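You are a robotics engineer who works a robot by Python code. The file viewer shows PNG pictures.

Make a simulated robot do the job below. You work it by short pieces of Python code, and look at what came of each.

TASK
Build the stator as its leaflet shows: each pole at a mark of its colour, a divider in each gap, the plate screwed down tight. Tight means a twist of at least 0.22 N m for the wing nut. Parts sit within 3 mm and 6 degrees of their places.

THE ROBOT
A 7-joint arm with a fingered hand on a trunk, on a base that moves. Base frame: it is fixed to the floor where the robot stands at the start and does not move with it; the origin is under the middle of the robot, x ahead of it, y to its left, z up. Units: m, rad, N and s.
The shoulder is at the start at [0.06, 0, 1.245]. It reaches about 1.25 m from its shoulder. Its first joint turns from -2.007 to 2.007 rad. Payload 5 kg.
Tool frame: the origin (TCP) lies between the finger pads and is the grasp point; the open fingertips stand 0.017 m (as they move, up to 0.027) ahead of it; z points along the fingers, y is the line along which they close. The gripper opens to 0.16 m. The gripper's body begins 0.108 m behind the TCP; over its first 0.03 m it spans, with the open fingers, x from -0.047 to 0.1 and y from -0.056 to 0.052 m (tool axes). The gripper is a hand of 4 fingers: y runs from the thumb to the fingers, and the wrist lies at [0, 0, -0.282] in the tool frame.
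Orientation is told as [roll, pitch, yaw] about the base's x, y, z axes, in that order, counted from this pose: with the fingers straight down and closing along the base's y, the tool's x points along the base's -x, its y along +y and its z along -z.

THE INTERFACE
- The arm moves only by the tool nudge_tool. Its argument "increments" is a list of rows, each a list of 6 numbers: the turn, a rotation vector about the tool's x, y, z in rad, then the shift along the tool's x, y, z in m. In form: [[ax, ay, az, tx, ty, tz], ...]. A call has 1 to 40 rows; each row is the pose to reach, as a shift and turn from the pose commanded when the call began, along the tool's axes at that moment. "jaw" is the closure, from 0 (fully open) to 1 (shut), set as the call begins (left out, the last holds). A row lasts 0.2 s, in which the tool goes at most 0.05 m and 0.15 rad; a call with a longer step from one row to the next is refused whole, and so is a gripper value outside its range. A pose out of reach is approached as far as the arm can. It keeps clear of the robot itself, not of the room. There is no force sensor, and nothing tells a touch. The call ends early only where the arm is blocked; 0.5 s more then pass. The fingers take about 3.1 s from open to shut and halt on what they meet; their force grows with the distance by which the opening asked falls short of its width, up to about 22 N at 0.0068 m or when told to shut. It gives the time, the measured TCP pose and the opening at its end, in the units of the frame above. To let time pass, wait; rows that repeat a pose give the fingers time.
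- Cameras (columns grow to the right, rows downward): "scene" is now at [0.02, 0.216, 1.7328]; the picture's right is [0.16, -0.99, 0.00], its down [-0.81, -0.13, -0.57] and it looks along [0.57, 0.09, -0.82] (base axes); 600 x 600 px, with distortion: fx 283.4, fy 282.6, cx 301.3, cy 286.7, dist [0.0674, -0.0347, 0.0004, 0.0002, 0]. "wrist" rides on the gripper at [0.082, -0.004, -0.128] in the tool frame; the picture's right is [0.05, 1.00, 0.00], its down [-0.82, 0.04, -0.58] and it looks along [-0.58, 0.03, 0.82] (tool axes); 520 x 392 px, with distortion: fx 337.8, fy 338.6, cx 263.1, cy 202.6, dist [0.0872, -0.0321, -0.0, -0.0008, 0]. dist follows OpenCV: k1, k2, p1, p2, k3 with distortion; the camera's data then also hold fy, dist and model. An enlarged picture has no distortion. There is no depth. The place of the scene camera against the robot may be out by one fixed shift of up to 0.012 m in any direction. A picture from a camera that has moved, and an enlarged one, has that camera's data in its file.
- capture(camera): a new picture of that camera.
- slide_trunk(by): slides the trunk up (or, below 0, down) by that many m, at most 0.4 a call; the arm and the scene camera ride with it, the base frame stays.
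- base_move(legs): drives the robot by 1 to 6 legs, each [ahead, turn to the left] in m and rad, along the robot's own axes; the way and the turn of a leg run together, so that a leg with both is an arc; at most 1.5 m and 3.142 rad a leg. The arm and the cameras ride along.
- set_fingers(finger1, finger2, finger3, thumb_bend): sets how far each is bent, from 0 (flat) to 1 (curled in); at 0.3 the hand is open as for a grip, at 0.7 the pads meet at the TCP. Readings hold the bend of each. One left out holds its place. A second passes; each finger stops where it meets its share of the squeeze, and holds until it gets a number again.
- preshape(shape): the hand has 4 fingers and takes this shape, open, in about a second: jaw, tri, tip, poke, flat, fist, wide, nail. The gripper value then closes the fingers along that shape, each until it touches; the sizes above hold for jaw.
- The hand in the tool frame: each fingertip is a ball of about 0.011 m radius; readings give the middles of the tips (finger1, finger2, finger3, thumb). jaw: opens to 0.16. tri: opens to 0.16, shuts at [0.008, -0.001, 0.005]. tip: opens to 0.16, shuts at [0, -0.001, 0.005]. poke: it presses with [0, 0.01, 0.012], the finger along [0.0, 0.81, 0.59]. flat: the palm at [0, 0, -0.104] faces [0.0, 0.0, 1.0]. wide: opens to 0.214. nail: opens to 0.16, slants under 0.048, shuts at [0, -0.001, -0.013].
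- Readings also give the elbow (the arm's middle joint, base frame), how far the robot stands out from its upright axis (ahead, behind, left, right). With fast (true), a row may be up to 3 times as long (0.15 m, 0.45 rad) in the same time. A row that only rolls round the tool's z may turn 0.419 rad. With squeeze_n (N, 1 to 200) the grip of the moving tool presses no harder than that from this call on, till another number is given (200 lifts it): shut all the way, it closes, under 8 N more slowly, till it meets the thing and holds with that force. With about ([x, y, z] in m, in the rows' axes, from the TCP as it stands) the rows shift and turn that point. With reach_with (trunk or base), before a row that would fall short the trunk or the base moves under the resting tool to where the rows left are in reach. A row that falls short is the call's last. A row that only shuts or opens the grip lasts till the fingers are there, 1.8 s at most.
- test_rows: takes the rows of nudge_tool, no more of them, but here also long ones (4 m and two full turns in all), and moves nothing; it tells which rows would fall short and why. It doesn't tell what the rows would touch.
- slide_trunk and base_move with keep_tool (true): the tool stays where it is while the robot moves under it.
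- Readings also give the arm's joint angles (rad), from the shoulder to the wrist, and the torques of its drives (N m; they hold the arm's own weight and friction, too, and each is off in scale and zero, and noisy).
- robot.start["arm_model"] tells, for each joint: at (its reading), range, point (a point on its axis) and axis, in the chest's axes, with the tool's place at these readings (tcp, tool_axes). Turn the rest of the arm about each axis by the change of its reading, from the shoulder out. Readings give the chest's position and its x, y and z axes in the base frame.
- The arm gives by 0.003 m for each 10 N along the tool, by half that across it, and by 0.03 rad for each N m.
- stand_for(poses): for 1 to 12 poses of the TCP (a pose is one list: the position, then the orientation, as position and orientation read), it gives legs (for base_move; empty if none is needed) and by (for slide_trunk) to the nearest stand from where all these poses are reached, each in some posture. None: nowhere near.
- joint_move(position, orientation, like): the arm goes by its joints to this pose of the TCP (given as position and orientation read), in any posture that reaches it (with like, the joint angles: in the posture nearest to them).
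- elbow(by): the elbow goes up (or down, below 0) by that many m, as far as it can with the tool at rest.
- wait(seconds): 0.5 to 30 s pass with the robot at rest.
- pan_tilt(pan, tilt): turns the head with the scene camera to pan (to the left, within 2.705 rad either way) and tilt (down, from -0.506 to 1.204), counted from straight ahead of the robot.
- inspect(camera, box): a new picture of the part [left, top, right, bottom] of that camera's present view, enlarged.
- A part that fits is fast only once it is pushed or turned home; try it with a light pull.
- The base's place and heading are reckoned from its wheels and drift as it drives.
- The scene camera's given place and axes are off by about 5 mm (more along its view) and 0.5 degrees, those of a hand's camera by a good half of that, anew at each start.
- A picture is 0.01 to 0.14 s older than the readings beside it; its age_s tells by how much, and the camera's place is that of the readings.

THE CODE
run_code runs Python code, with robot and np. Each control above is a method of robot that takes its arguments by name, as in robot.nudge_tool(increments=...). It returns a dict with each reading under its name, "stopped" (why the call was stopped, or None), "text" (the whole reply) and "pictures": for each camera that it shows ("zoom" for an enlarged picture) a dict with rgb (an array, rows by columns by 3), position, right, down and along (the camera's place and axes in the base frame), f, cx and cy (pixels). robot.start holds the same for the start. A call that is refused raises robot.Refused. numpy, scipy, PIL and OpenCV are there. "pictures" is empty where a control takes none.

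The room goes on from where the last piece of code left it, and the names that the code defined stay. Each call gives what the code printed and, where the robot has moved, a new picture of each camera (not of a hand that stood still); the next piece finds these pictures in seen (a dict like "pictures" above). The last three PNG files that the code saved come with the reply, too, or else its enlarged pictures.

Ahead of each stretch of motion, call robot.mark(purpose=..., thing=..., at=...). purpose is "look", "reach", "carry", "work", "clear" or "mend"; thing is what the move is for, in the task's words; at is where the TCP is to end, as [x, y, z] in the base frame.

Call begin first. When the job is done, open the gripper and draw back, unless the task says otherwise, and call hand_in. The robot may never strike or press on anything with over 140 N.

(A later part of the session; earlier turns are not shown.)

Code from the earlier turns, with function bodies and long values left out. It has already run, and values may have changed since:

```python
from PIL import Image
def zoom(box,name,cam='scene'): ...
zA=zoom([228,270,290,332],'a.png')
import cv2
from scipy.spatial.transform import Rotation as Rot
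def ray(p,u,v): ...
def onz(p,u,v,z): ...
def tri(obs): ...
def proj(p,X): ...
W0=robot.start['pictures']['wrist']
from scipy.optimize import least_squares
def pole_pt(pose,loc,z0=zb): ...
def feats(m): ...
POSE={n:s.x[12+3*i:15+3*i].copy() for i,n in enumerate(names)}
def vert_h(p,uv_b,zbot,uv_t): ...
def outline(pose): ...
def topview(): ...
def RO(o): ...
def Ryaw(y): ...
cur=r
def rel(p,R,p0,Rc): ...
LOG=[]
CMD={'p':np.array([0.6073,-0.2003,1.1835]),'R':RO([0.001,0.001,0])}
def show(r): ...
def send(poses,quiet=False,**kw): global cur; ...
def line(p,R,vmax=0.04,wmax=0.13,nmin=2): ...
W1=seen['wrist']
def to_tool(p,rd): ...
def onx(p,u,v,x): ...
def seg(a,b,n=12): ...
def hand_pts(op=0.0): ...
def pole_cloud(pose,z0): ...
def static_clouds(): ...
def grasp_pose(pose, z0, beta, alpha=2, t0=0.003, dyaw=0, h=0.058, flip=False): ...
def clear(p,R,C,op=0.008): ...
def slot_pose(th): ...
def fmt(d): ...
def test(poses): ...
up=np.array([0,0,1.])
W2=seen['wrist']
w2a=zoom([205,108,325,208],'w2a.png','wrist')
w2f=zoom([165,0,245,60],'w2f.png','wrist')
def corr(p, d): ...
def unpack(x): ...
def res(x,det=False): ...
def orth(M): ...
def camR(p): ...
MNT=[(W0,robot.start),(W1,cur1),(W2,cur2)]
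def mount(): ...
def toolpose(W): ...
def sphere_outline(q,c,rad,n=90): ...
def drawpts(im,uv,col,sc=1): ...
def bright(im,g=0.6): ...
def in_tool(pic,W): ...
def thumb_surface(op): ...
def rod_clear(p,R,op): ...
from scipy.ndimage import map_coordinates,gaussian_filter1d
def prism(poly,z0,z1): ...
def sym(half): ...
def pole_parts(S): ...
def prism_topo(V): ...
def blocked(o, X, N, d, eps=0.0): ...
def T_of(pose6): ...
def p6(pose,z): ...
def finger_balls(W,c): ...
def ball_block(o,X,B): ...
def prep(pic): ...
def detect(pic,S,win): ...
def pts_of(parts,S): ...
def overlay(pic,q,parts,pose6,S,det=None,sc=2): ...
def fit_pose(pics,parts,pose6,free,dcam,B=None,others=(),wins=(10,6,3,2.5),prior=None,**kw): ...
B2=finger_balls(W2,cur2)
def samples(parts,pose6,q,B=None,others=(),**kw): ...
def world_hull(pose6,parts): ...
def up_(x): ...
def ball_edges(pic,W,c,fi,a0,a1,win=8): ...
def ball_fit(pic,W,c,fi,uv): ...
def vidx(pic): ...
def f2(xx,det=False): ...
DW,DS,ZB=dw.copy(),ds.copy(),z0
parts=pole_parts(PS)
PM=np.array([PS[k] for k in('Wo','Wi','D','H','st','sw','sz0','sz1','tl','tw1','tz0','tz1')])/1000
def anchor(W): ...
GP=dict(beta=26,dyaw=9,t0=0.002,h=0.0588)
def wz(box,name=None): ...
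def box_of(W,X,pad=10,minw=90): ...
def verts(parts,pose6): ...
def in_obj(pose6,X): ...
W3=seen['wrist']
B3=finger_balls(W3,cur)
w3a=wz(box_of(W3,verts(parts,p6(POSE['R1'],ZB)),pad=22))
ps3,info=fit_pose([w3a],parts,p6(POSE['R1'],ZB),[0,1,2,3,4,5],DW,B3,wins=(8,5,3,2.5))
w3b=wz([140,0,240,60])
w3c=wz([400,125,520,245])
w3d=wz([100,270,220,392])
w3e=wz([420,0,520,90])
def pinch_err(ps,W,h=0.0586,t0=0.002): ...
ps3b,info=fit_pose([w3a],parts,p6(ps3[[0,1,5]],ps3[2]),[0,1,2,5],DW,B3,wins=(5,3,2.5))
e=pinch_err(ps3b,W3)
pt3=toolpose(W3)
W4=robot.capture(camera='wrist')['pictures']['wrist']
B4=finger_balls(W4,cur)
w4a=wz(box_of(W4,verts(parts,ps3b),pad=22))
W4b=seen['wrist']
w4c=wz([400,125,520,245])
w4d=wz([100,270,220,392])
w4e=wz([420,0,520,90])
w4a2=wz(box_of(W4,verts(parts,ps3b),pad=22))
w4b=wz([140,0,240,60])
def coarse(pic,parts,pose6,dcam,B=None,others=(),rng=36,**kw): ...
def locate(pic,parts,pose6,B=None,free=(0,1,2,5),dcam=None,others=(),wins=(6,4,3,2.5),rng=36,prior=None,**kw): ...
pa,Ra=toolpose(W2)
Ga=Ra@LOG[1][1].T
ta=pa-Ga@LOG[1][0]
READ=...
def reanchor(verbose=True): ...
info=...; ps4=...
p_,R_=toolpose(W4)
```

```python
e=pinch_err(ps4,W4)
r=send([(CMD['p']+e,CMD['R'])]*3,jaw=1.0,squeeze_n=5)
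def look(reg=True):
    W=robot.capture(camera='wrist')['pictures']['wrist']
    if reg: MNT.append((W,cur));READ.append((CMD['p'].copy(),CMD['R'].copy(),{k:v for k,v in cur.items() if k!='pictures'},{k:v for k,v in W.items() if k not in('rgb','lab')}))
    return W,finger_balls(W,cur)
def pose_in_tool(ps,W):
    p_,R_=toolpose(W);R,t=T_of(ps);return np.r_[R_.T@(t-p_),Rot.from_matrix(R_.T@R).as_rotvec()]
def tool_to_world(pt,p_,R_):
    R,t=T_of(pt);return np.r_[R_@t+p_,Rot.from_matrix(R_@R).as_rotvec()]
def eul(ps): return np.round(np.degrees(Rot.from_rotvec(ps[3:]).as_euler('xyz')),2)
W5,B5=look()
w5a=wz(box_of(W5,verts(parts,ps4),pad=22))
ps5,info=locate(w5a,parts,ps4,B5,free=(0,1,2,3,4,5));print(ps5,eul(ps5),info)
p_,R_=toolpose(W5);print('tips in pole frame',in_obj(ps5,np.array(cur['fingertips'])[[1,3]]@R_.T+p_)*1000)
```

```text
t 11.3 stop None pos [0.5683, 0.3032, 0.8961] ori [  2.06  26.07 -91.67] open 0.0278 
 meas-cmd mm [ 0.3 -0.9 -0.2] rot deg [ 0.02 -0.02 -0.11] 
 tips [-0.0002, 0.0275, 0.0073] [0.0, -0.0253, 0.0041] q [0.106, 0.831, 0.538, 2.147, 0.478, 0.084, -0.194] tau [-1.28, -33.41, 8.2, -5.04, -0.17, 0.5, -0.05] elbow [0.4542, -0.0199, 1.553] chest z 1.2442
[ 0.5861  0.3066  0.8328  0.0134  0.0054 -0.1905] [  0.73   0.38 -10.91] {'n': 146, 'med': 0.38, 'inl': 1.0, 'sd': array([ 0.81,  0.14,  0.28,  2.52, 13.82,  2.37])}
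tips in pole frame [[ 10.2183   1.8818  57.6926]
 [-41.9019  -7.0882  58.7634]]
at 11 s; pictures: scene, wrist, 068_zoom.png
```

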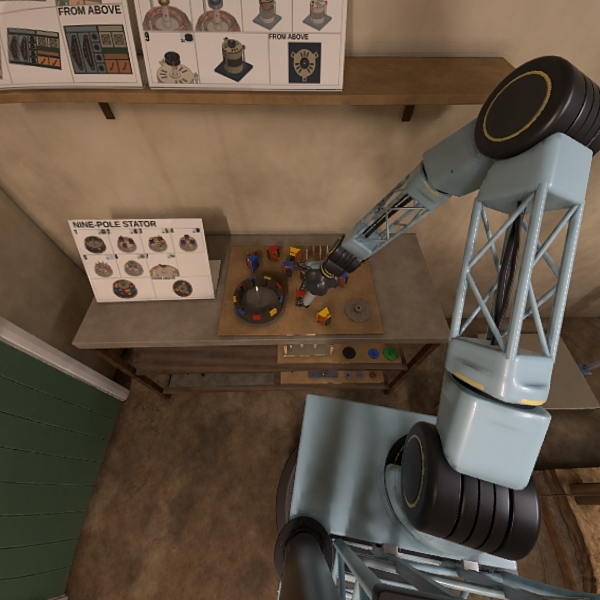

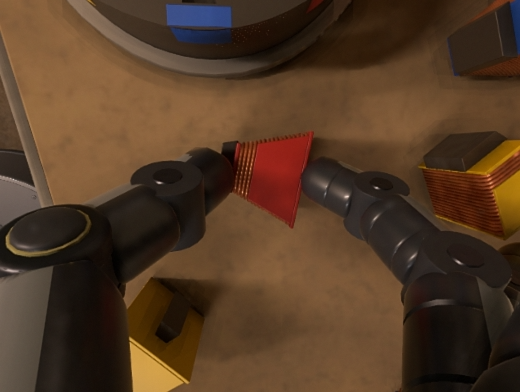

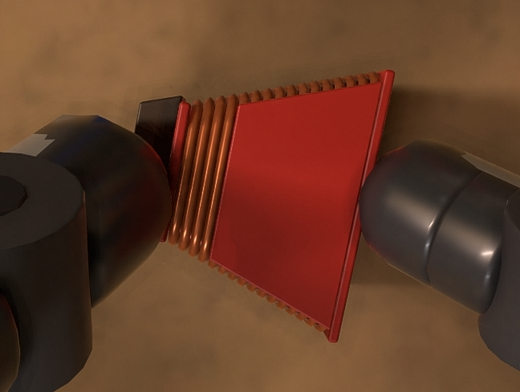

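```python
HS=dict(r0=80.0,ml=7.9,mw=26.8)
def rot2(poly,a): c,s_=np.cos(a),np.sin(a);return [(c*u-s_*v,s_*u+c*v) for u,v in poly]
def housing_parts(S):
    r0,ml,mw=S['r0']/1000,S['ml']/1000,S['mw']/1000
    return {'m%d'%i:prism(rot2(sym([(r0+ml,mw/2),(r0,mw/2)]),np.radians(40*i)),-0.0003,0) for i in range(9)}
HKW=dict(skip=(),crease=('m',),step=0.0015)
zA2=zoom([228,270,290,332],'a.png')
hp=housing_parts(HS);HP=np.array([.545,.458,ZB+.053,0,0,np.radians(30)])
HP,info=locate(zA,hp,HP,None,free=(0,1,2,5),dcam=DS,**HKW);print(HP,info)
for it in range(3):
    hp=housing_parts(HS);q=corr(zA,DS);S=samples(hp,HP,q,**HKW);uv,n,ok,w=detect(zA,S,4);S=[a for a,o in zip(S,ok) if o];uv=uv[ok];n=n[ok]
    def f(x):
        X=pts_of(housing_parts(dict(r0=x[3]*1000,ml=x[4]*1000,mw=x[5]*1000)),S);return ((proj(q,pole_pt(x[:3],X,ZB+.053))-uv)*n).sum(1)
    sol=least_squares(f,[HP[0],HP[1],HP[5],HS['r0']/1000,HS['ml']/1000,HS['mw']/1000],loss='cauchy',x_scale=.001)
    HS=dict(r0=sol.x[3]*1000,ml=sol.x[4]*1000,mw=sol.x[5]*1000);HP=np.array([sol.x[0],sol.x[1],ZB+.053,0,0,sol.x[2]])
print(HS,HP,np.degrees(HP[5]),np.median(np.abs(sol.fun)))
hp=housing_parts(HS)
for pic in(w2f,w3b,w4b):
    h_,info=locate(pic,hp,HP,None,free=(0,1,2),**HKW);print(h_,info)
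q=corr(zA,DS)
for uv in[(305,315),(275,158)]:
    o,d=ray(q,*uv);t=((HP[:2]-o[:2])@d[:2])/(d[:2]@d[:2]);print(o+d*t-[0,0,ZB])
for uv in[(190,192),(319,156),(437,187)]:
    o,d=ray(q,*uv);t=least_squares(lambda t:np.linalg.norm((o+d*t)[:2]-HP[:2])-(HS['r0']-9.5)/1000/np.cos(np.radians(20)),[1.1]).x[0];print('floor',o+d*t-[0,0,ZB])
Image.fromarray(overlay(zA,q,hp,HP,samples(hp,HP,q,**HKW))).save('o.png')
```

```text
[0.5435 0.4592 0.8877 0.     0.     0.5268] {'n': 317, 'med': 0.14, 'inl': 1.0, 'sd': array([0.18, 0.09, 0.3 , 0.74])}
{'r0': np.float64(80.1306348216596), 'ml': np.float64(7.917367684596541), 'mw': np.float64(26.601781377009512)} [0.5443 0.4596 0.8863 0.     0.     0.5269] 30.188109440688397 0.14839115526691612
Traceback (most recent call last):
  File "code33", line 20, in <module>
    h_,info=locate(pic,hp,HP,None,free=(0,1,2),**HKW);print(h_,info)
            ~~~~~~^^^^^^^^^^^^^^^^^^^^^^^^^^^^^^^^^^^
  File "code31", line 18, in locate
    return fit_pose([pic],parts,p0,list(free),dcam,B,others,wins=wins,prior=prior,**kw)
  File "code24", line 124, in fit_pose
    s_=least_squares(f,x,loss='cauchy',f_scale=max(0.7,win/4),x_scale=0.001);x=s_.x
  File "code24", line 122, in f
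    R,t=T_of(mk(x));r=np.concatenate([((proj(q,X@R.T+t)-uv)*n).sum(1)*w for q,X,uv,n,w in D_])
                      ~~~~~~~~~~~~~~^^^^^^^^^^^^^^^^^^^^^^^^^^^^^^^^^^^^^^^^^^^^^^^^^^^^^^^^^^
ValueError: need at least one array to concatenate
at 11 s; pictures: a.png
```

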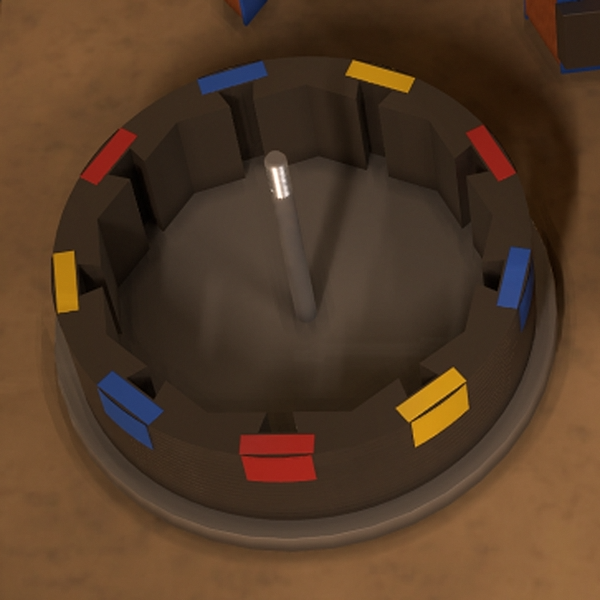

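```python
for pic in(w2f,w3b,w4b):
    q=corr(pic,DW);print(len(samples(hp,HP,q,**HKW)),np.round(proj(q,verts({'m':hp['m6']},HP))[4:]).tolist())
    try:
        h_,info=locate(pic,hp,HP,None,free=(0,1),rng=50,**HKW);print(h_,info)
    except Exception as e: print(e)
q=corr(zA,DS)
for uv in[(305,315),(275,158)]:
    o,d=ray(q,*uv);t=((HP[:2]-o[:2])@d[:2])/(d[:2]@d[:2]);print(o+d*t-[0,0,ZB])
for uv in[(190,192),(319,156),(437,187)]:
    o,d=ray(q,*uv);t=least_squares(lambda t:np.linalg.norm((o+d*t)[:2]-HP[:2])-(HS['r0']-9.5)/1000/np.cos(np.radians(20)),[1.1]).x[0];print('floor',o+d*t-[0,0,ZB])
Image.fromarray(overlay(zA,q,hp,HP,samples(hp,HP,q,**HKW))).save('o.png')
```

```text
44 [[472.0, 263.0], [468.0, 159.0], [147.0, 163.0], [154.0, 267.0]]
[0.5402 0.4594 0.8861 0.     0.     0.5269] {'n': 36, 'med': 0.08, 'inl': 1.0, 'sd': array([0.04, 0.01])}
44 [[471.0, 172.0], [469.0, 70.0], [146.0, 64.0], [150.0, 167.0]]
need at least one array to concatenate
44 [[490.0, 171.0], [489.0, 68.0], [160.0, 62.0], [165.0, 166.0]]
[0.54   0.4605 0.8859 0.     0.     0.5269] {'n': 31, 'med': 0.15, 'inl': 1.0, 'sd': array([0.04, 0.02])}
[0.5441 0.46   0.0038]
[0.5444 0.4593 0.1105]
floor [0.5911 0.5184 0.0064]
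floor [0.6183 0.4725 0.004 ]
floor [0.6091 0.4214 0.0076]
at 11 s; pictures: o.png
```

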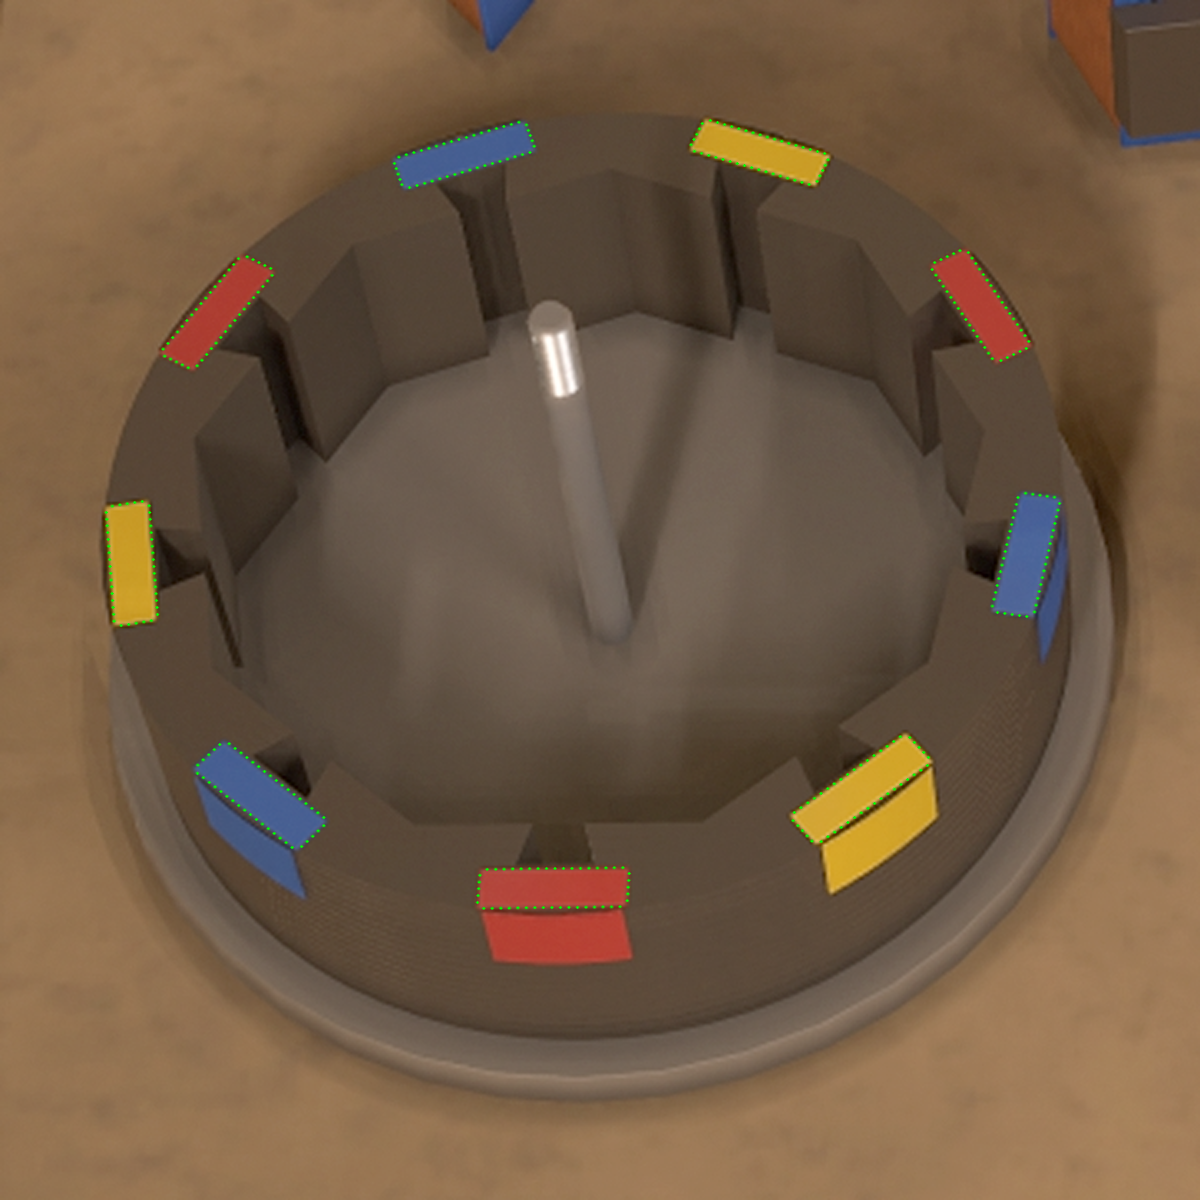

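```python
def det_for(pic,dcam,parts_,pose,win,B=None,**kw):
    q=corr(pic,dcam);S=samples(parts_,pose,q,B,**kw);uv,n,ok,w=detect(pic,S,win);return q,[a for a,o in zip(S,ok) if o],uv[ok],n[ok],w[ok]
Dh=[det_for(zA,DS,hp,HP,3,**HKW)]
for pic in(w2f,w4b):
    h_,_=locate(pic,hp,HP,None,free=(0,1),rng=50,**HKW);Dh.append(det_for(pic,DW,hp,h_,3,**HKW))
def f(x):
    pa=housing_parts(dict(r0=x[3]*1000,ml=x[4]*1000,mw=x[5]*1000))
    return np.concatenate([((proj(q,pole_pt(x[:3],pts_of(pa,S),x[6]))-uv)*n).sum(1)*(1 if i==0 else .15) for i,(q,S,uv,n,w) in enumerate(Dh)])
sol=least_squares(f,[HP[0],HP[1],HP[5],HS['r0']/1000,HS['ml']/1000,HS['mw']/1000,HP[2]],x_scale=.001);print(sol.x,sol.x[6]-ZB,np.abs(sol.fun[-60:]).mean()/.15)
HS=dict(r0=sol.x[3]*1000,ml=sol.x[4]*1000,mw=sol.x[5]*1000);HP=np.array([sol.x[0],sol.x[1],sol.x[6],0,0,sol.x[2]]);hp=housing_parts(HS)
q=corr(zA,DS)
for uv in[(305,315),(275,158)]:
    o,d=ray(q,*uv);t=((HP[:2]-o[:2])@d[:2])/(d[:2]@d[:2]);print(o+d*t-[0,0,ZB])
for uv in[(193,192),(318.5,155.5),(437,190)]:
    o,d=ray(q,*uv);t=least_squares(lambda t:np.linalg.norm((o+d*t)[:2]-HP[:2])-(HS['r0']-9.5)/1000/np.cos(np.radians(20)),[1.1]).x[0];print('floor',o+d*t-[0,0,ZB])
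pts=[(75,415),(120,478),(200,530),(300,550),(400,530),(480,470),(535,390)]
P_=np.array([onz(q,u,v,ZB) for u,v in pts]);print(np.linalg.norm(P_[:,:2]-HP[:2],axis=1))
```

```text
[0.5411 0.4582 0.5268 0.0797 0.0078 0.0264 0.8915] 0.05815167149324163 1.9388380686019957
[0.5409 0.4586 0.0092]
[0.5413 0.4579 0.1153]
floor [0.5886 0.5159 0.0107]
floor [0.6147 0.4712 0.0098]
floor [0.6056 0.4205 0.0107]
[0.0945 0.0933 0.0942 0.0963 0.0969 0.0935 0.0932]
at 11 s; pictures: none, as the robot has not moved
```

```python
HC=HP[:2].copy();ZT=HP[2];ZF=ZT-0.048;ROUT=(HS['r0']-9.5-1.0)/1000
def slot_pose(th):
    k=round((th-np.degrees(HP[5]))/40);t=HP[5]+np.radians(40*k);return np.array([HP[0]+ROUT*np.cos(t),HP[1]+ROUT*np.sin(t),t])
def Rz(a): return Rot.from_rotvec([0,0,a]).as_matrix()
def yaw_of(R): return np.arctan2(R[1,1],R[0,1])-np.pi/2
def wrap(a): return (a+np.pi)%(2*np.pi)-np.pi
def path(keys,width=2.0,v=0.04,w=0.135):
    # keys: (p,R[,speed per row]); yaw is followed the short way from key to key
    Y=[yaw_of(CMD['R'])];Q0=Rz(-Y[0])@CMD['R'];X=[np.r_[CMD['p'],Y[0],0,0,0]];T=[0.]
    for k in keys:
        y=Y[-1]+wrap(yaw_of(k[1])-Y[-1]);Y.append(y)
        X.append(np.r_[k[0],y,Rot.from_matrix(Rz(-y)@k[1]@Q0.T).as_rotvec()]);d=X[-1]-X[-2]
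        T.append(T[-1]+max(np.linalg.norm(d[:3])/(k[2] if len(k)>2 else v),np.linalg.norm(d[3:])/w,1e-3))
    X=np.array(X);n=int(np.ceil(T[-1]+width));T=np.array(T)*(n-width)/T[-1];out=[]
    for i in range(1,n+1):
        ts=np.linspace(i-width,i,21);x=np.array([np.interp(ts,T,X[:,j]).mean() for j in range(7)])
        out.append((x[:3],Rz(x[3])@Rot.from_rotvec(x[4:]).as_matrix()@Q0))
    return out
ps5b,info=locate(w5a,parts,p6(ps5[[0,1,5]],ps5[2]),B5);print(ps5b,info)
HELD=pose_in_tool(ps5b,W5)
ps,Rs=grasp_pose(slot_pose(70),ZF,**GP)
robot.mark(purpose='carry',thing='red pole',at=list(map(float,ps)))
r=send([(CMD['p']+up*d,CMD['R']) for d in(0.0,0.003,0.009,0.015)],jaw=1.0,squeeze_n=12)
W6,B6=look()
w6a=wz(box_of(W5,verts(parts,ps4),pad=22))
ps6,info=locate(w6a,parts,tool_to_world(HELD,*toolpose(W6)),B6,free=(0,1,2,3,4,5));print(ps6,eul(ps6),info)
p_,R_=toolpose(W6);print('tips in pole frame',in_obj(ps6,np.array(cur['fingertips'])[[1,3]]@R_.T+p_)*1000)
Image.fromarray(np.hstack([bright(w5a['rgb']),bright(w6a['rgb'])])).save('o.png')
zM=zoom([280,270,325,315],'m.png')
```

```text
[ 0.5863  0.3058  0.8325  0.      0.     -0.183 ] {'n': 108, 'med': 0.32, 'inl': 0.97, 'sd': array([0.04, 0.04, 0.3 , 1.69])}
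t 12.7 stop None pos [0.5655, 0.3077, 0.9115] ori [  1.83  25.95 -91.62] open 0.0262 
 meas-cmd mm [-2.5  3.6  0.2] rot deg [-0.09  0.18  0.05] 
 tips [0.0, 0.0248, 0.008] [0.0001, -0.0246, 0.0038] q [0.101, 0.798, 0.536, 2.154, 0.483, 0.106, -0.182] tau [0.13, -34.81, 7.88, -6.93, -0.02, 0.29, 0.08] elbow [0.4423, -0.0186, 1.5651] chest z 1.2442
[ 0.5755  0.3068  0.8455 -0.0145  0.1153 -0.1492] [-1.33  6.52 -8.64] {'n': 152, 'med': 0.13, 'inl': 0.99, 'sd': array([ 0.82,  0.17,  0.24,  2.8 , 13.64,  1.6 ])}
tips in pole frame [[ 10.2746   1.4035  59.2199]
 [-38.6886  -5.5673  55.7523]]
at 13 s; pictures: scene, wrist, o.png, m.png
```

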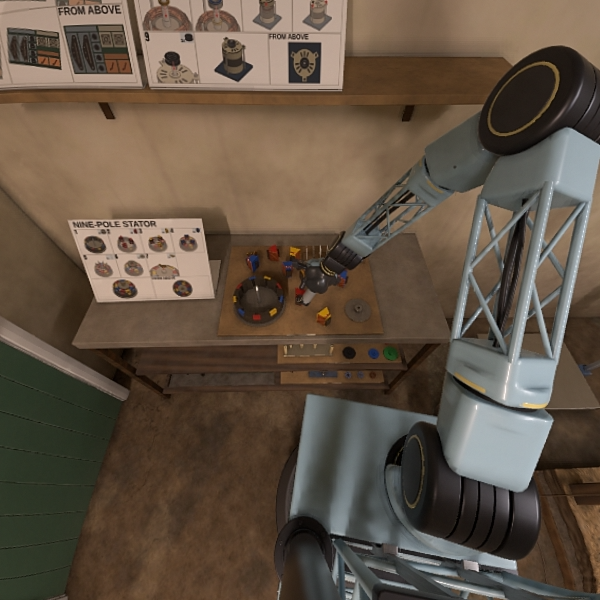

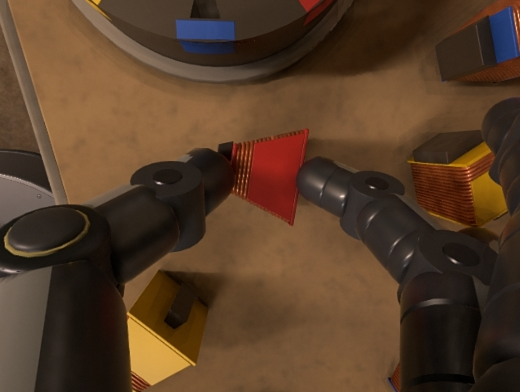

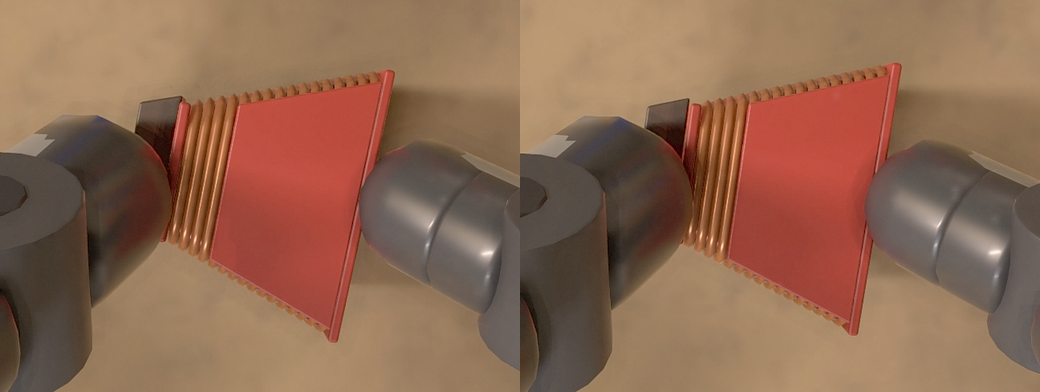

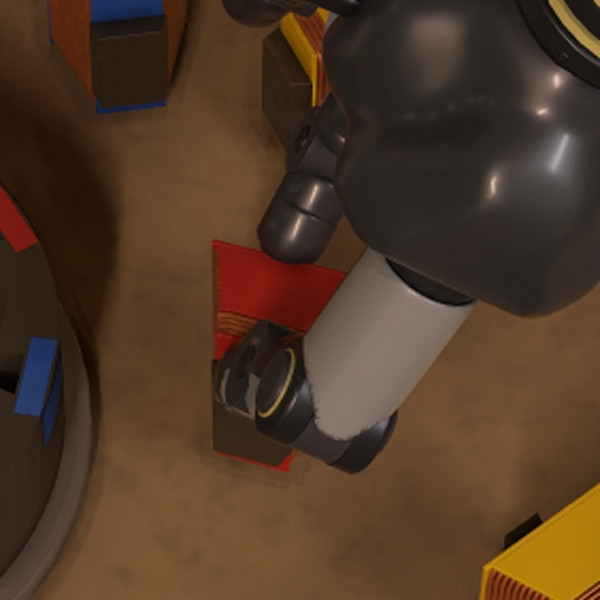

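```python
print(cur['text']);print(LOG[-2][2]['bend'],LOG[-2][2]['fingertips'])
pS,info=locate(zM,parts,ps6,finger_balls(W6,cur),free=(0,1,3,4,5),dcam=DS);print(pS,eul(pS),info)
q=corr(zM,DS);Image.fromarray(overlay(zM,q,parts,pS,samples(parts,pS,q,B6))).save('o.png')
w6z=wz([255,130,345,220],'w6z.png')
q=corr(w6a,DW);im=overlay(w6a,q,parts,ps6,samples(parts,ps6,q,B6))
for fi in(1,3): drawpts(im,sphere_outline(q,p_+R_@np.array(cur['fingertips'][fi]),.011),(0,255,255),2)
Image.fromarray(im).save('o2.png')
```

```text
time_s: 12.7
position: [0.5655, 0.3077, 0.9115]
orientation: [0.032, 0.453, -1.599]
opening: 0.0262
shape: tip
bend: [0.26, 0.63, 0.21, 0.63]
fingertips: [[0.0295, 0.095, 0.0038], [0.0, 0.0248, 0.008], [-0.0301, 0.1017, 0.0027], [0.0001, -0.0246, 0.0038]]
joint angles: [0.101, 0.798, 0.536, 2.154, 0.483, 0.106, -0.182]
joint torques: [0.13, -34.81, 7.88, -6.93, -0.02, 0.29, 0.08]
elbow: [0.4423, -0.0186, 1.5651]
joints allow a turn about the tool's z of: [4.014, -4.538]
trunk travel left (down, up): [-0.6, 0.39]
robot x, y, heading: [-0.0028, -0.0018, -0.003]
stands out: [0.681, 0.31, 0.35, 0.35]
chest position: [-0.0005, -0.0003, 1.2442]
chest axes: [[1.0, 0.0001, -0.0002], [-0.0001, 1.0, -0.0003], [0.0002, 0.0003, 1.0]]
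head pan, tilt: [0.159, 0.96]
[0.05, 0.62, 0.08, 0.64] [[0.0303, 0.1198, -0.0108], [-0.0002, 0.0275, 0.0073], [-0.0295, 0.1155, -0.0065], [0.0, -0.0253, 0.0041]]
[ 0.5787  0.3072  0.8463 -0.0242  0.0791 -0.1534] [-1.73  4.41 -8.86] {'n': 121, 'med': 0.13, 'inl': 1.0, 'sd': array([0.2 , 0.12, 2.78, 3.95, 2.29])}
at 13 s; pictures: o.png, w6z.png, o2.png
```

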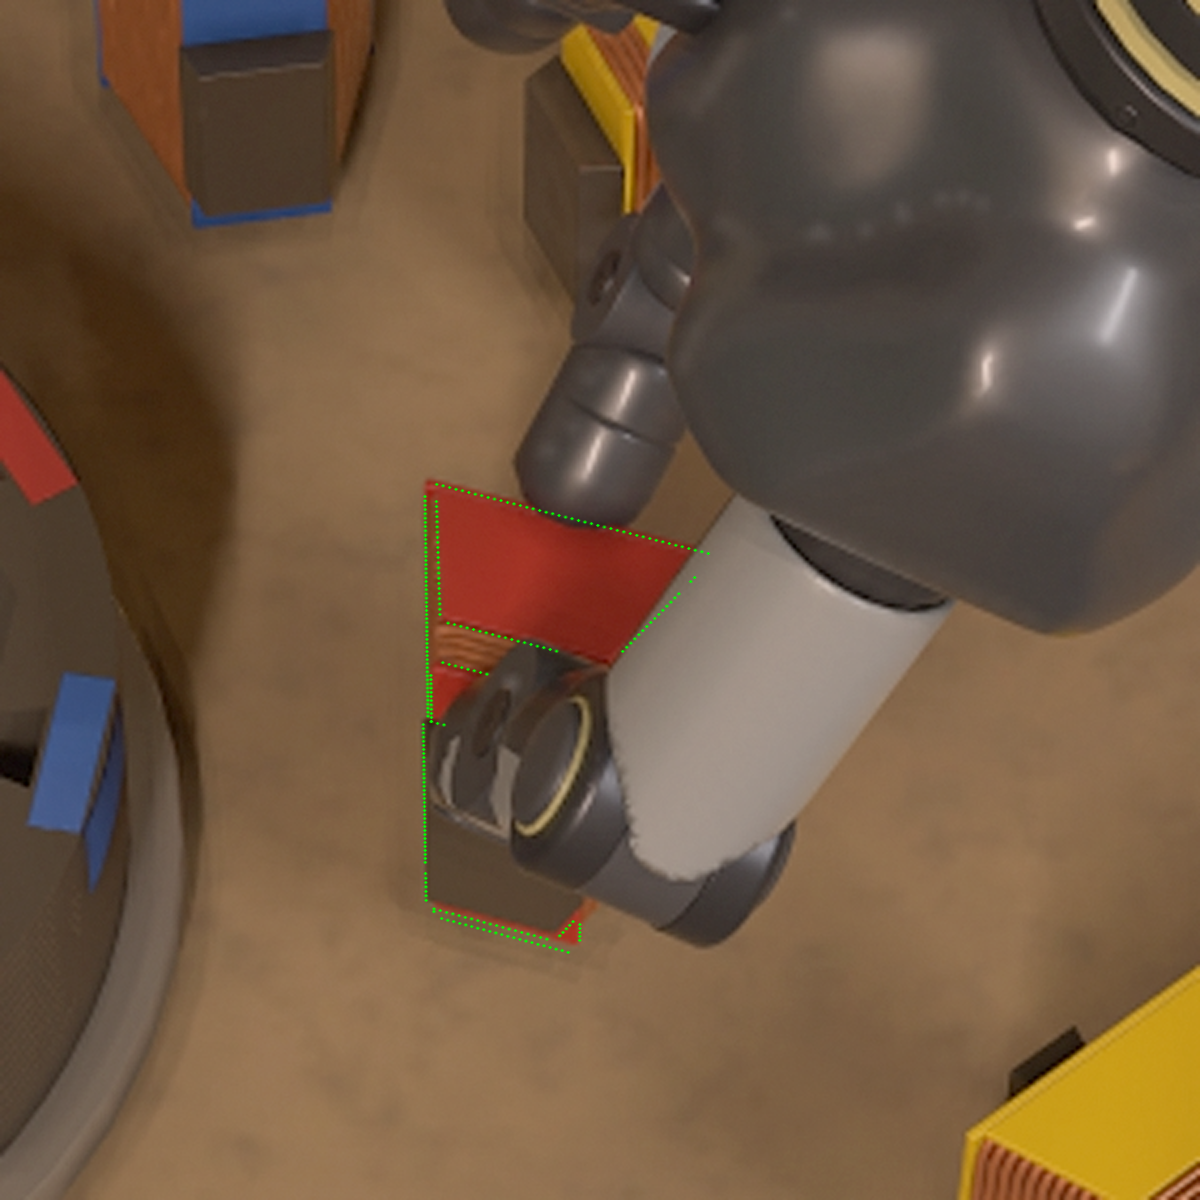

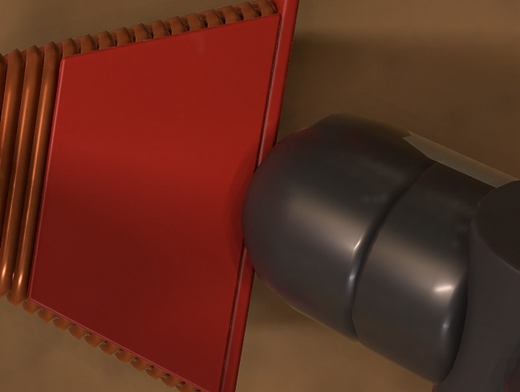

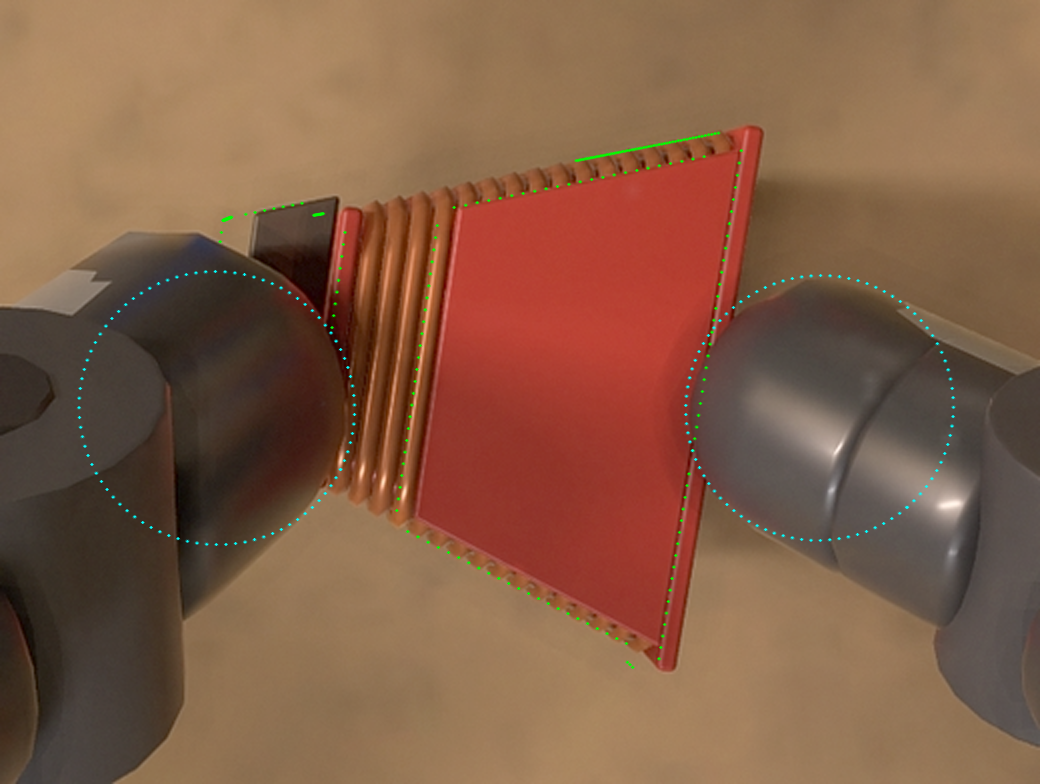

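```python
def prep(pic):
    if 'lab2' not in pic:
        im=cv2.GaussianBlur((pic['rgb']/255.).astype(np.float32),(0,0),0.8)
        g=im.mean(2,keepdims=True);pic['lab2']=np.concatenate([0.55*g**0.6,0.33*(im-g)/(g+0.06)],2).astype(np.float32)
    return pic['lab2']
def detect(pic,S,win,sig=None):
    sig=max(0.6,win*0.4) if sig is None else sig;m=int(np.ceil(3*sig))+1
    lab=prep(pic);n=np.array([s_[4:6] for s_ in S]);uv=np.array([s_[6:8] for s_ in S]);k=np.arange(-win-m,win+m+.01,0.5);tg=np.stack([n[:,1],-n[:,0]],1)
    prof=0
    for a in(-2,-1,0,1,2):
        Pp=uv[:,None]+n[:,None]*k[None,:,None]+a*tg[:,None]
        prof=prof+np.stack([map_coordinates(lab[...,c],[Pp[...,1],Pp[...,0]],order=1,mode='nearest') for c in range(4)],2)/5
    g=np.linalg.norm(gaussian_filter1d(prof,2*sig,axis=1,order=1),axis=2)*2*np.hypot(sig,1.0)/1.17
    sc=(g*np.exp(-0.5*(k/(1.1*win))**2))[:,2*m:-2*m];i=sc.argmax(1)+2*m;ar=np.arange(len(i))
    for _ in range(3): i=np.clip(i+np.where(g[ar,i+1]>g[ar,i],1,np.where(g[ar,i-1]>g[ar,i],-1,0)),2*m-1,len(k)-2*m)
    a,b,c=g[ar,i-1],g[ar,i],g[ar,i+1];off=np.clip(0.5*(a-c)/np.minimum(a-2*b+c,-1e-9),-1,1)
    ok=(b>=a)&(b>=c)&(b>0.006)
    return uv+n*(k[i]+0.5*off)[:,None],n,ok,np.clip(b/0.04,0,1)
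def coarse(pic,parts,pose6,dcam,B=None,others=(),rng=36,**kw):
    q=corr(pic,dcam);S=samples(parts,pose6,q,B,others,**kw)
    if len(S)<10: return np.array(pose6)
    R,t=T_of(pose6);c=pts_of(parts,S).mean(0)@R.T+t;z=(c-q['position'])@q['along'];sg=max(1.2,q['f']/z*0.00045)
    lab=cv2.GaussianBlur(prep(pic),(0,0),sg);gx=cv2.Sobel(lab,cv2.CV_32F,1,0)/8*sg;gy=cv2.Sobel(lab,cv2.CV_32F,0,1)/8*sg
    gx=np.pad(gx,((rng+1,rng+1),(rng+1,rng+1),(0,0)));gy=np.pad(gy,((rng+1,rng+1),(rng+1,rng+1),(0,0)))
    sc=np.zeros((2*rng+1,2*rng+1));last=None
    for s_ in S:
        u,v=int(round(s_[6]))+1,int(round(s_[7]))+1
        if last is not None and abs(u-last[0])+abs(v-last[1])<3: continue
        last=(u,v);a=gx[v:v+2*rng+1,u:u+2*rng+1];b=gy[v:v+2*rng+1,u:u+2*rng+1]
        sc+=np.sqrt(np.minimum(np.maximum(np.linalg.norm(a*s_[4]+b*s_[5],axis=2)-np.linalg.norm(-a*s_[5]+b*s_[4],axis=2),0),0.12)+0.01)
    dv,du=np.array(np.unravel_index(sc.argmax(),sc.shape))-rng
    out=np.array(pose6,float);out[:3]+=(du*q['right']+dv*q['down'])*z/q['f'];return out
def locate(pic,parts,pose6,B=None,free=(0,1,2,5),dcam=None,others=(),wins=(7,5,3,2),rng=36,prior=None,**kw):
    dcam=DW if dcam is None else dcam
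    p0=coarse(pic,parts,pose6,dcam,B,others,rng,**kw)
    f1=[k for k in free if k in(0,1,5)]
    if len(f1)<len(free): p0,_=fit_pose([pic],parts,p0,f1,dcam,B,others,wins=wins[:1],**kw)
    return fit_pose([pic],parts,p0,list(free),dcam,B,others,wins=wins,prior=prior,**kw)
for pic,W,B,g in((w3a,W3,B3,p6(POSE['R1'],ZB)),(w4a,W4,B4,p6(POSE['R1'],ZB)),(w5a,W5,B5,ps5b),(w6a,W6,B6,tool_to_world(HELD,*toolpose(W6)))):
    ps_,info=locate(pic,parts,g,B,free=(0,1,2,3,4,5));print(ps_[:3],eul(ps_),info)
ps6=ps_;p_,R_=toolpose(W6);print('tips in pole frame',in_obj(ps6,np.array(cur['fingertips'])[[1,3]]@R_.T+p_)*1000)
q=corr(w6a,DW);Image.fromarray(overlay(w6a,q,parts,ps6,samples(parts,ps6,q,B6))).save('o2.png')
pS,info=locate(zM,parts,tool_to_world(HELD,*toolpose(W6)),B6,free=(0,1,3,4,5),dcam=DS);print(pS,eul(pS),info)
q=corr(zM,DS);Image.fromarray(overlay(zM,q,parts,pS,samples(parts,pS,q,B6))).save('o.png')
c_=robot.capture(camera='wrist');print({k:c_.get(k) for k in('time_s','bend','opening')})
```

```text
[0.585  0.3056 0.8362] [  0.48  -0.19 -11.22] {'n': 298, 'med': 0.28, 'inl': 0.95, 'sd': array([0.24, 0.06, 0.26, 1.28, 4.18, 1.18])}
[0.5852 0.3073 0.8344] [  0.45   0.07 -11.15] {'n': 283, 'med': 0.3, 'inl': 0.91, 'sd': array([0.3 , 0.07, 0.26, 1.38, 5.18, 1.34])}
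[0.5868 0.3067 0.833 ] [  0.94  -0.29 -11.1 ] {'n': 197, 'med': 0.34, 'inl': 0.96, 'sd': array([ 1.52,  0.25,  0.31,  4.66, 25.85,  1.57])}
[0.5834 0.3083 0.8445] [ 0.62  0.82 -8.42] {'n': 192, 'med': 0.2, 'inl': 0.97, 'sd': array([ 1.22,  0.26,  0.24,  4.51, 20.61,  1.59])}
tips in pole frame [[  8.5245   0.7045  58.7451]
 [-40.551   -6.1449  60.386 ]]
[ 0.5822  0.3076  0.8453 -0.0178  0.0404 -0.1535] [-1.19  2.23 -8.82] {'n': 236, 'med': 0.29, 'inl': 0.85, 'sd': array([0.23, 0.13, 2.87, 4.33, 2.11])}
{'time_s': None, 'bend': None, 'opening': None}
at 13 s; pictures: o2.png, o.png
```

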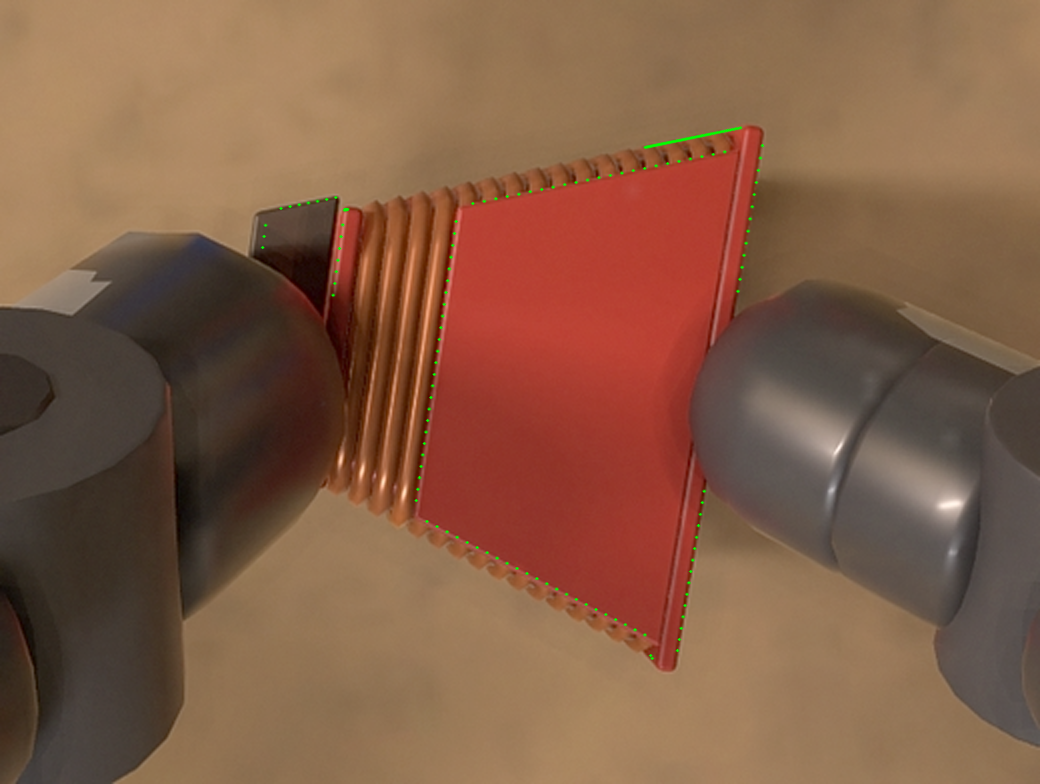

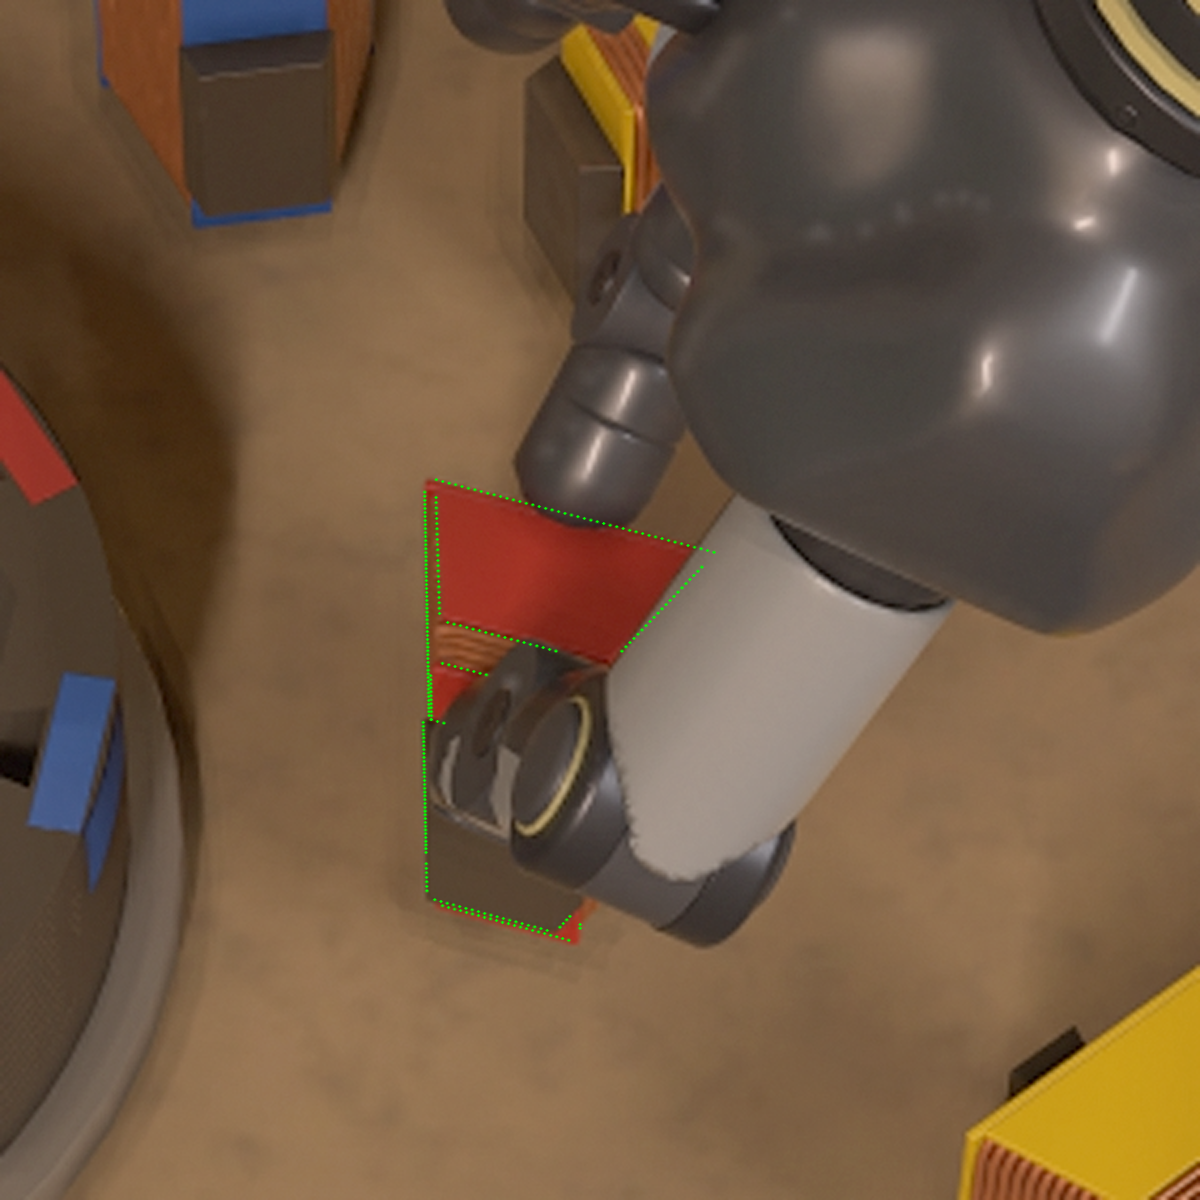

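```python
r=robot.wait(seconds=1.5);cur=r;print(r['bend'],r['fingertips'],r['opening'])
W7,B7=look(False);w7a=wz(box_of(W5,verts(parts,ps4),pad=22))
ps7,info=locate(w7a,parts,ps6,B7,free=(0,1,2,3,4,5));print(ps7[:3],eul(ps7),info)
a=bright(w6a['rgb']);b=bright(w7a['rgb'])
Image.fromarray(np.vstack([np.hstack([a,b]),np.hstack([np.clip(128+3*(a.astype(int)-b),0,255).astype(np.uint8),np.clip(128+3*(bright(w5a['rgb']).astype(int)-a),0,255).astype(np.uint8)])])).save('o.png')
```

```text
[0.01, 0.7, 0.02, 0.65] [[0.0303, 0.1253, -0.0148], [0.0003, 0.0108, 0.006], [-0.0299, 0.1244, -0.0147], [0.0003, -0.0221, 0.0038]] 0.0089
[0.5785 0.3094 0.8147] [ 3.84 -8.44 -1.38] {'n': 134, 'med': 0.16, 'inl': 0.97, 'sd': array([0.33, 0.13, 1.07, 3.15, 9.36, 2.25])}
at 14 s; pictures: scene, wrist, o.png
```

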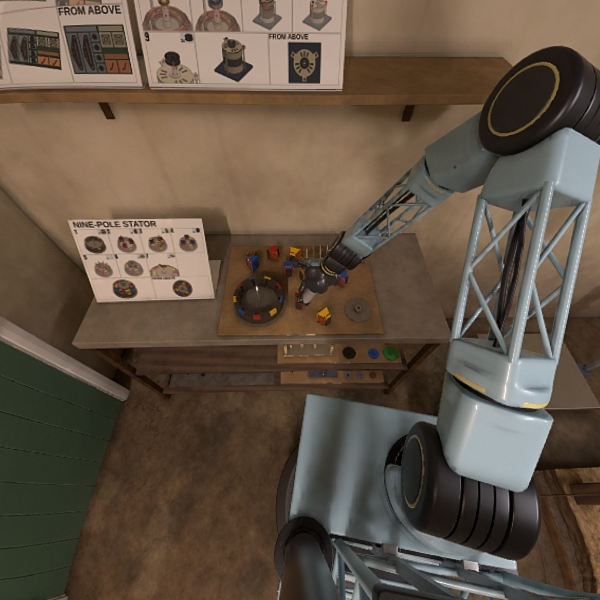

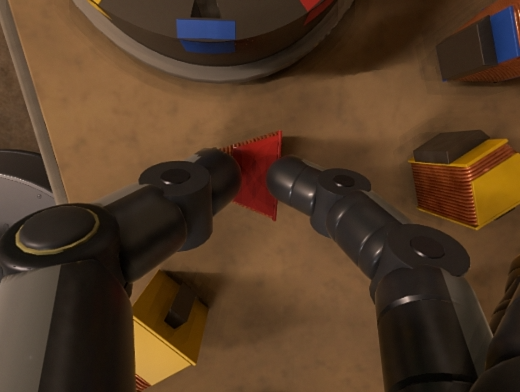

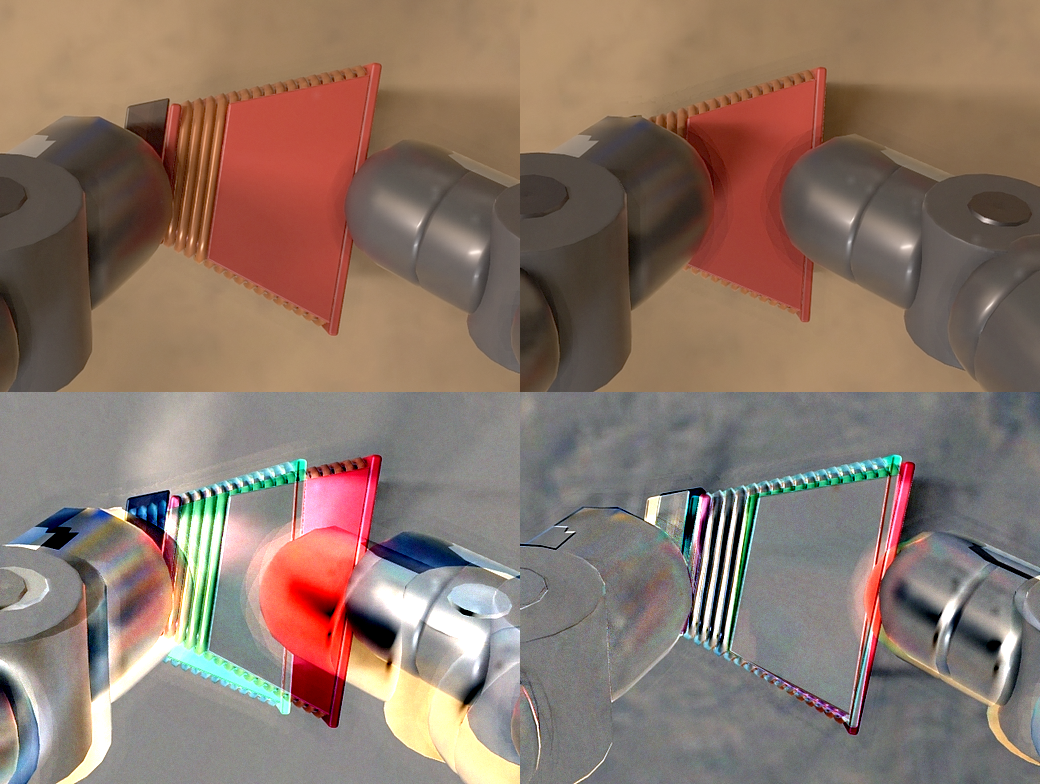

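```python
print(r['time_s'],r['joint torques'],LOG[-1][2]['joint torques'])
_detect_new=detect
def prep_old(pic):
    if 'lab' not in pic:
        im=cv2.GaussianBlur((pic['rgb']/255.).astype(np.float32)**0.6,(0,0),0.8)
        g=im.mean(2,keepdims=True);pic['lab']=np.concatenate([g,1.3*(im-g)],2)
    return pic['lab']
def detect(pic,S,win):
    if win>2.6: return _detect_new(pic,S,win)
    lab=prep_old(pic);n=np.array([s_[4:6] for s_ in S]);uv=np.array([s_[6:8] for s_ in S]);k=np.arange(-win-2,win+2.01,0.5);tg=np.stack([n[:,1],-n[:,0]],1)
    prof=0
    for a in(-2,-1,0,1,2):
        Pp=uv[:,None]+n[:,None]*k[None,:,None]+a*tg[:,None]
        prof=prof+np.stack([map_coordinates(lab[...,c],[Pp[...,1],Pp[...,0]],order=1,mode='nearest') for c in range(4)],2)/5
    g=np.linalg.norm(gaussian_filter1d(prof,1.2,axis=1,order=1),axis=2)*2
    sc=(g*np.exp(-0.5*(k/(0.9*win))**2))[:,4:-4];i=sc.argmax(1)+4;ar=np.arange(len(i))
    a,b,c=g[ar,i-1],g[ar,i],g[ar,i+1];off=np.clip(0.5*(a-c)/np.minimum(a-2*b+c,-1e-9),-1,1)
    ok=(b>=a)&(b>=c)&(b>0.008)
    return uv+n*(k[i]+0.5*off)[:,None],n,ok,np.clip(b/0.03,0,1)
def locate(pic,parts,pose6,B=None,free=(0,1,2,5),dcam=None,others=(),wins=(6,4,2.5,2.5,2),rng=36,prior=None,**kw):
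    dcam=DW if dcam is None else dcam
    p0=coarse(pic,parts,pose6,dcam,B,others,rng,**kw)
    f1=[k for k in free if k in(0,1,5)]
    if len(f1)<len(free): p0,_=fit_pose([pic],parts,p0,f1,dcam,B,others,wins=wins[:2],**kw);wins=wins[2:] if prior is not None else wins[1:]
    return fit_pose([pic],parts,p0,list(free),dcam,B,others,wins=wins,prior=prior,**kw)
for pic,B,g in((w2a,B2,p6(POSE['R1'],ZB)),(w3a,B3,p6(POSE['R1'],ZB)),(w4a,B4,p6(POSE['R1'],ZB)),(w5a,B5,ps5b)):
    ps_,info=locate(pic,parts,g,B);print(ps_[:3],eul(ps_),info)
zM7=zoom([285,275,320,310],'m.png')
ps7,info=locate(w7a,parts,np.array([.578,.308,ZB,0,0,-.03]),B7,free=(0,1,5));print(ps7[:3],eul(ps7),info)
q=corr(w7a,DW);Image.fromarray(overlay(w7a,q,parts,ps7,samples(parts,ps7,q,B7))).save('o2.png')
pS7,info=locate(zM7,parts,ps7,B7,free=(0,1,5),dcam=DS);print(pS7,eul(pS7),info)
q=corr(zM7,DS);im=overlay(zM7,q,parts,pS7,samples(parts,pS7,q,B7));p_,R_=toolpose(W7)
for fi in(1,3): drawpts(im,sphere_outline(q,p_+R_@np.array(cur['fingertips'][fi])+pS7[:3]-ps7[:3],.011),(0,255,255),2)
Image.fromarray(im).save('o.png')
```

```text
14.2 [0.6, -32.97, 7.31, -7.48, 0.05, -0.14, 0.09] [0.13, -34.81, 7.88, -6.93, -0.02, 0.29, 0.08]
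[0.5857 0.3065 0.833 ] [  0.     0.   -11.29] {'n': 238, 'med': 0.37, 'inl': 1.0, 'sd': array([0.03, 0.03, 0.24, 1.91])}
[0.5852 0.3053 0.8327] [  0.     0.   -11.21] {'n': 186, 'med': 0.18, 'inl': 1.0, 'sd': array([0.03, 0.04, 0.22, 1.21])}
[0.5856 0.307  0.8319] [  0.     0.   -11.06] {'n': 169, 'med': 0.2, 'inl': 0.96, 'sd': array([0.03, 0.04, 0.19, 1.3 ])}
[0.5863 0.3058 0.8325] [  0.     0.   -10.45] {'n': 102, 'med': 0.3, 'inl': 0.97, 'sd': array([0.04, 0.05, 0.3 , 1.7 ])}
[0.5752 0.3071 0.8333] [ 0.    0.   -2.12] {'n': 46, 'med': 0.35, 'inl': 1.0, 'sd': array([0.07, 0.05, 2.64])}
[ 0.5748  0.3082  0.8333  0.      0.     -0.0577] [ 0.    0.   -3.31] {'n': 79, 'med': 0.11, 'inl': 1.0, 'sd': array([0.11, 0.1 , 3.31])}
at 14 s; pictures: m.png, o2.png, o.png
```

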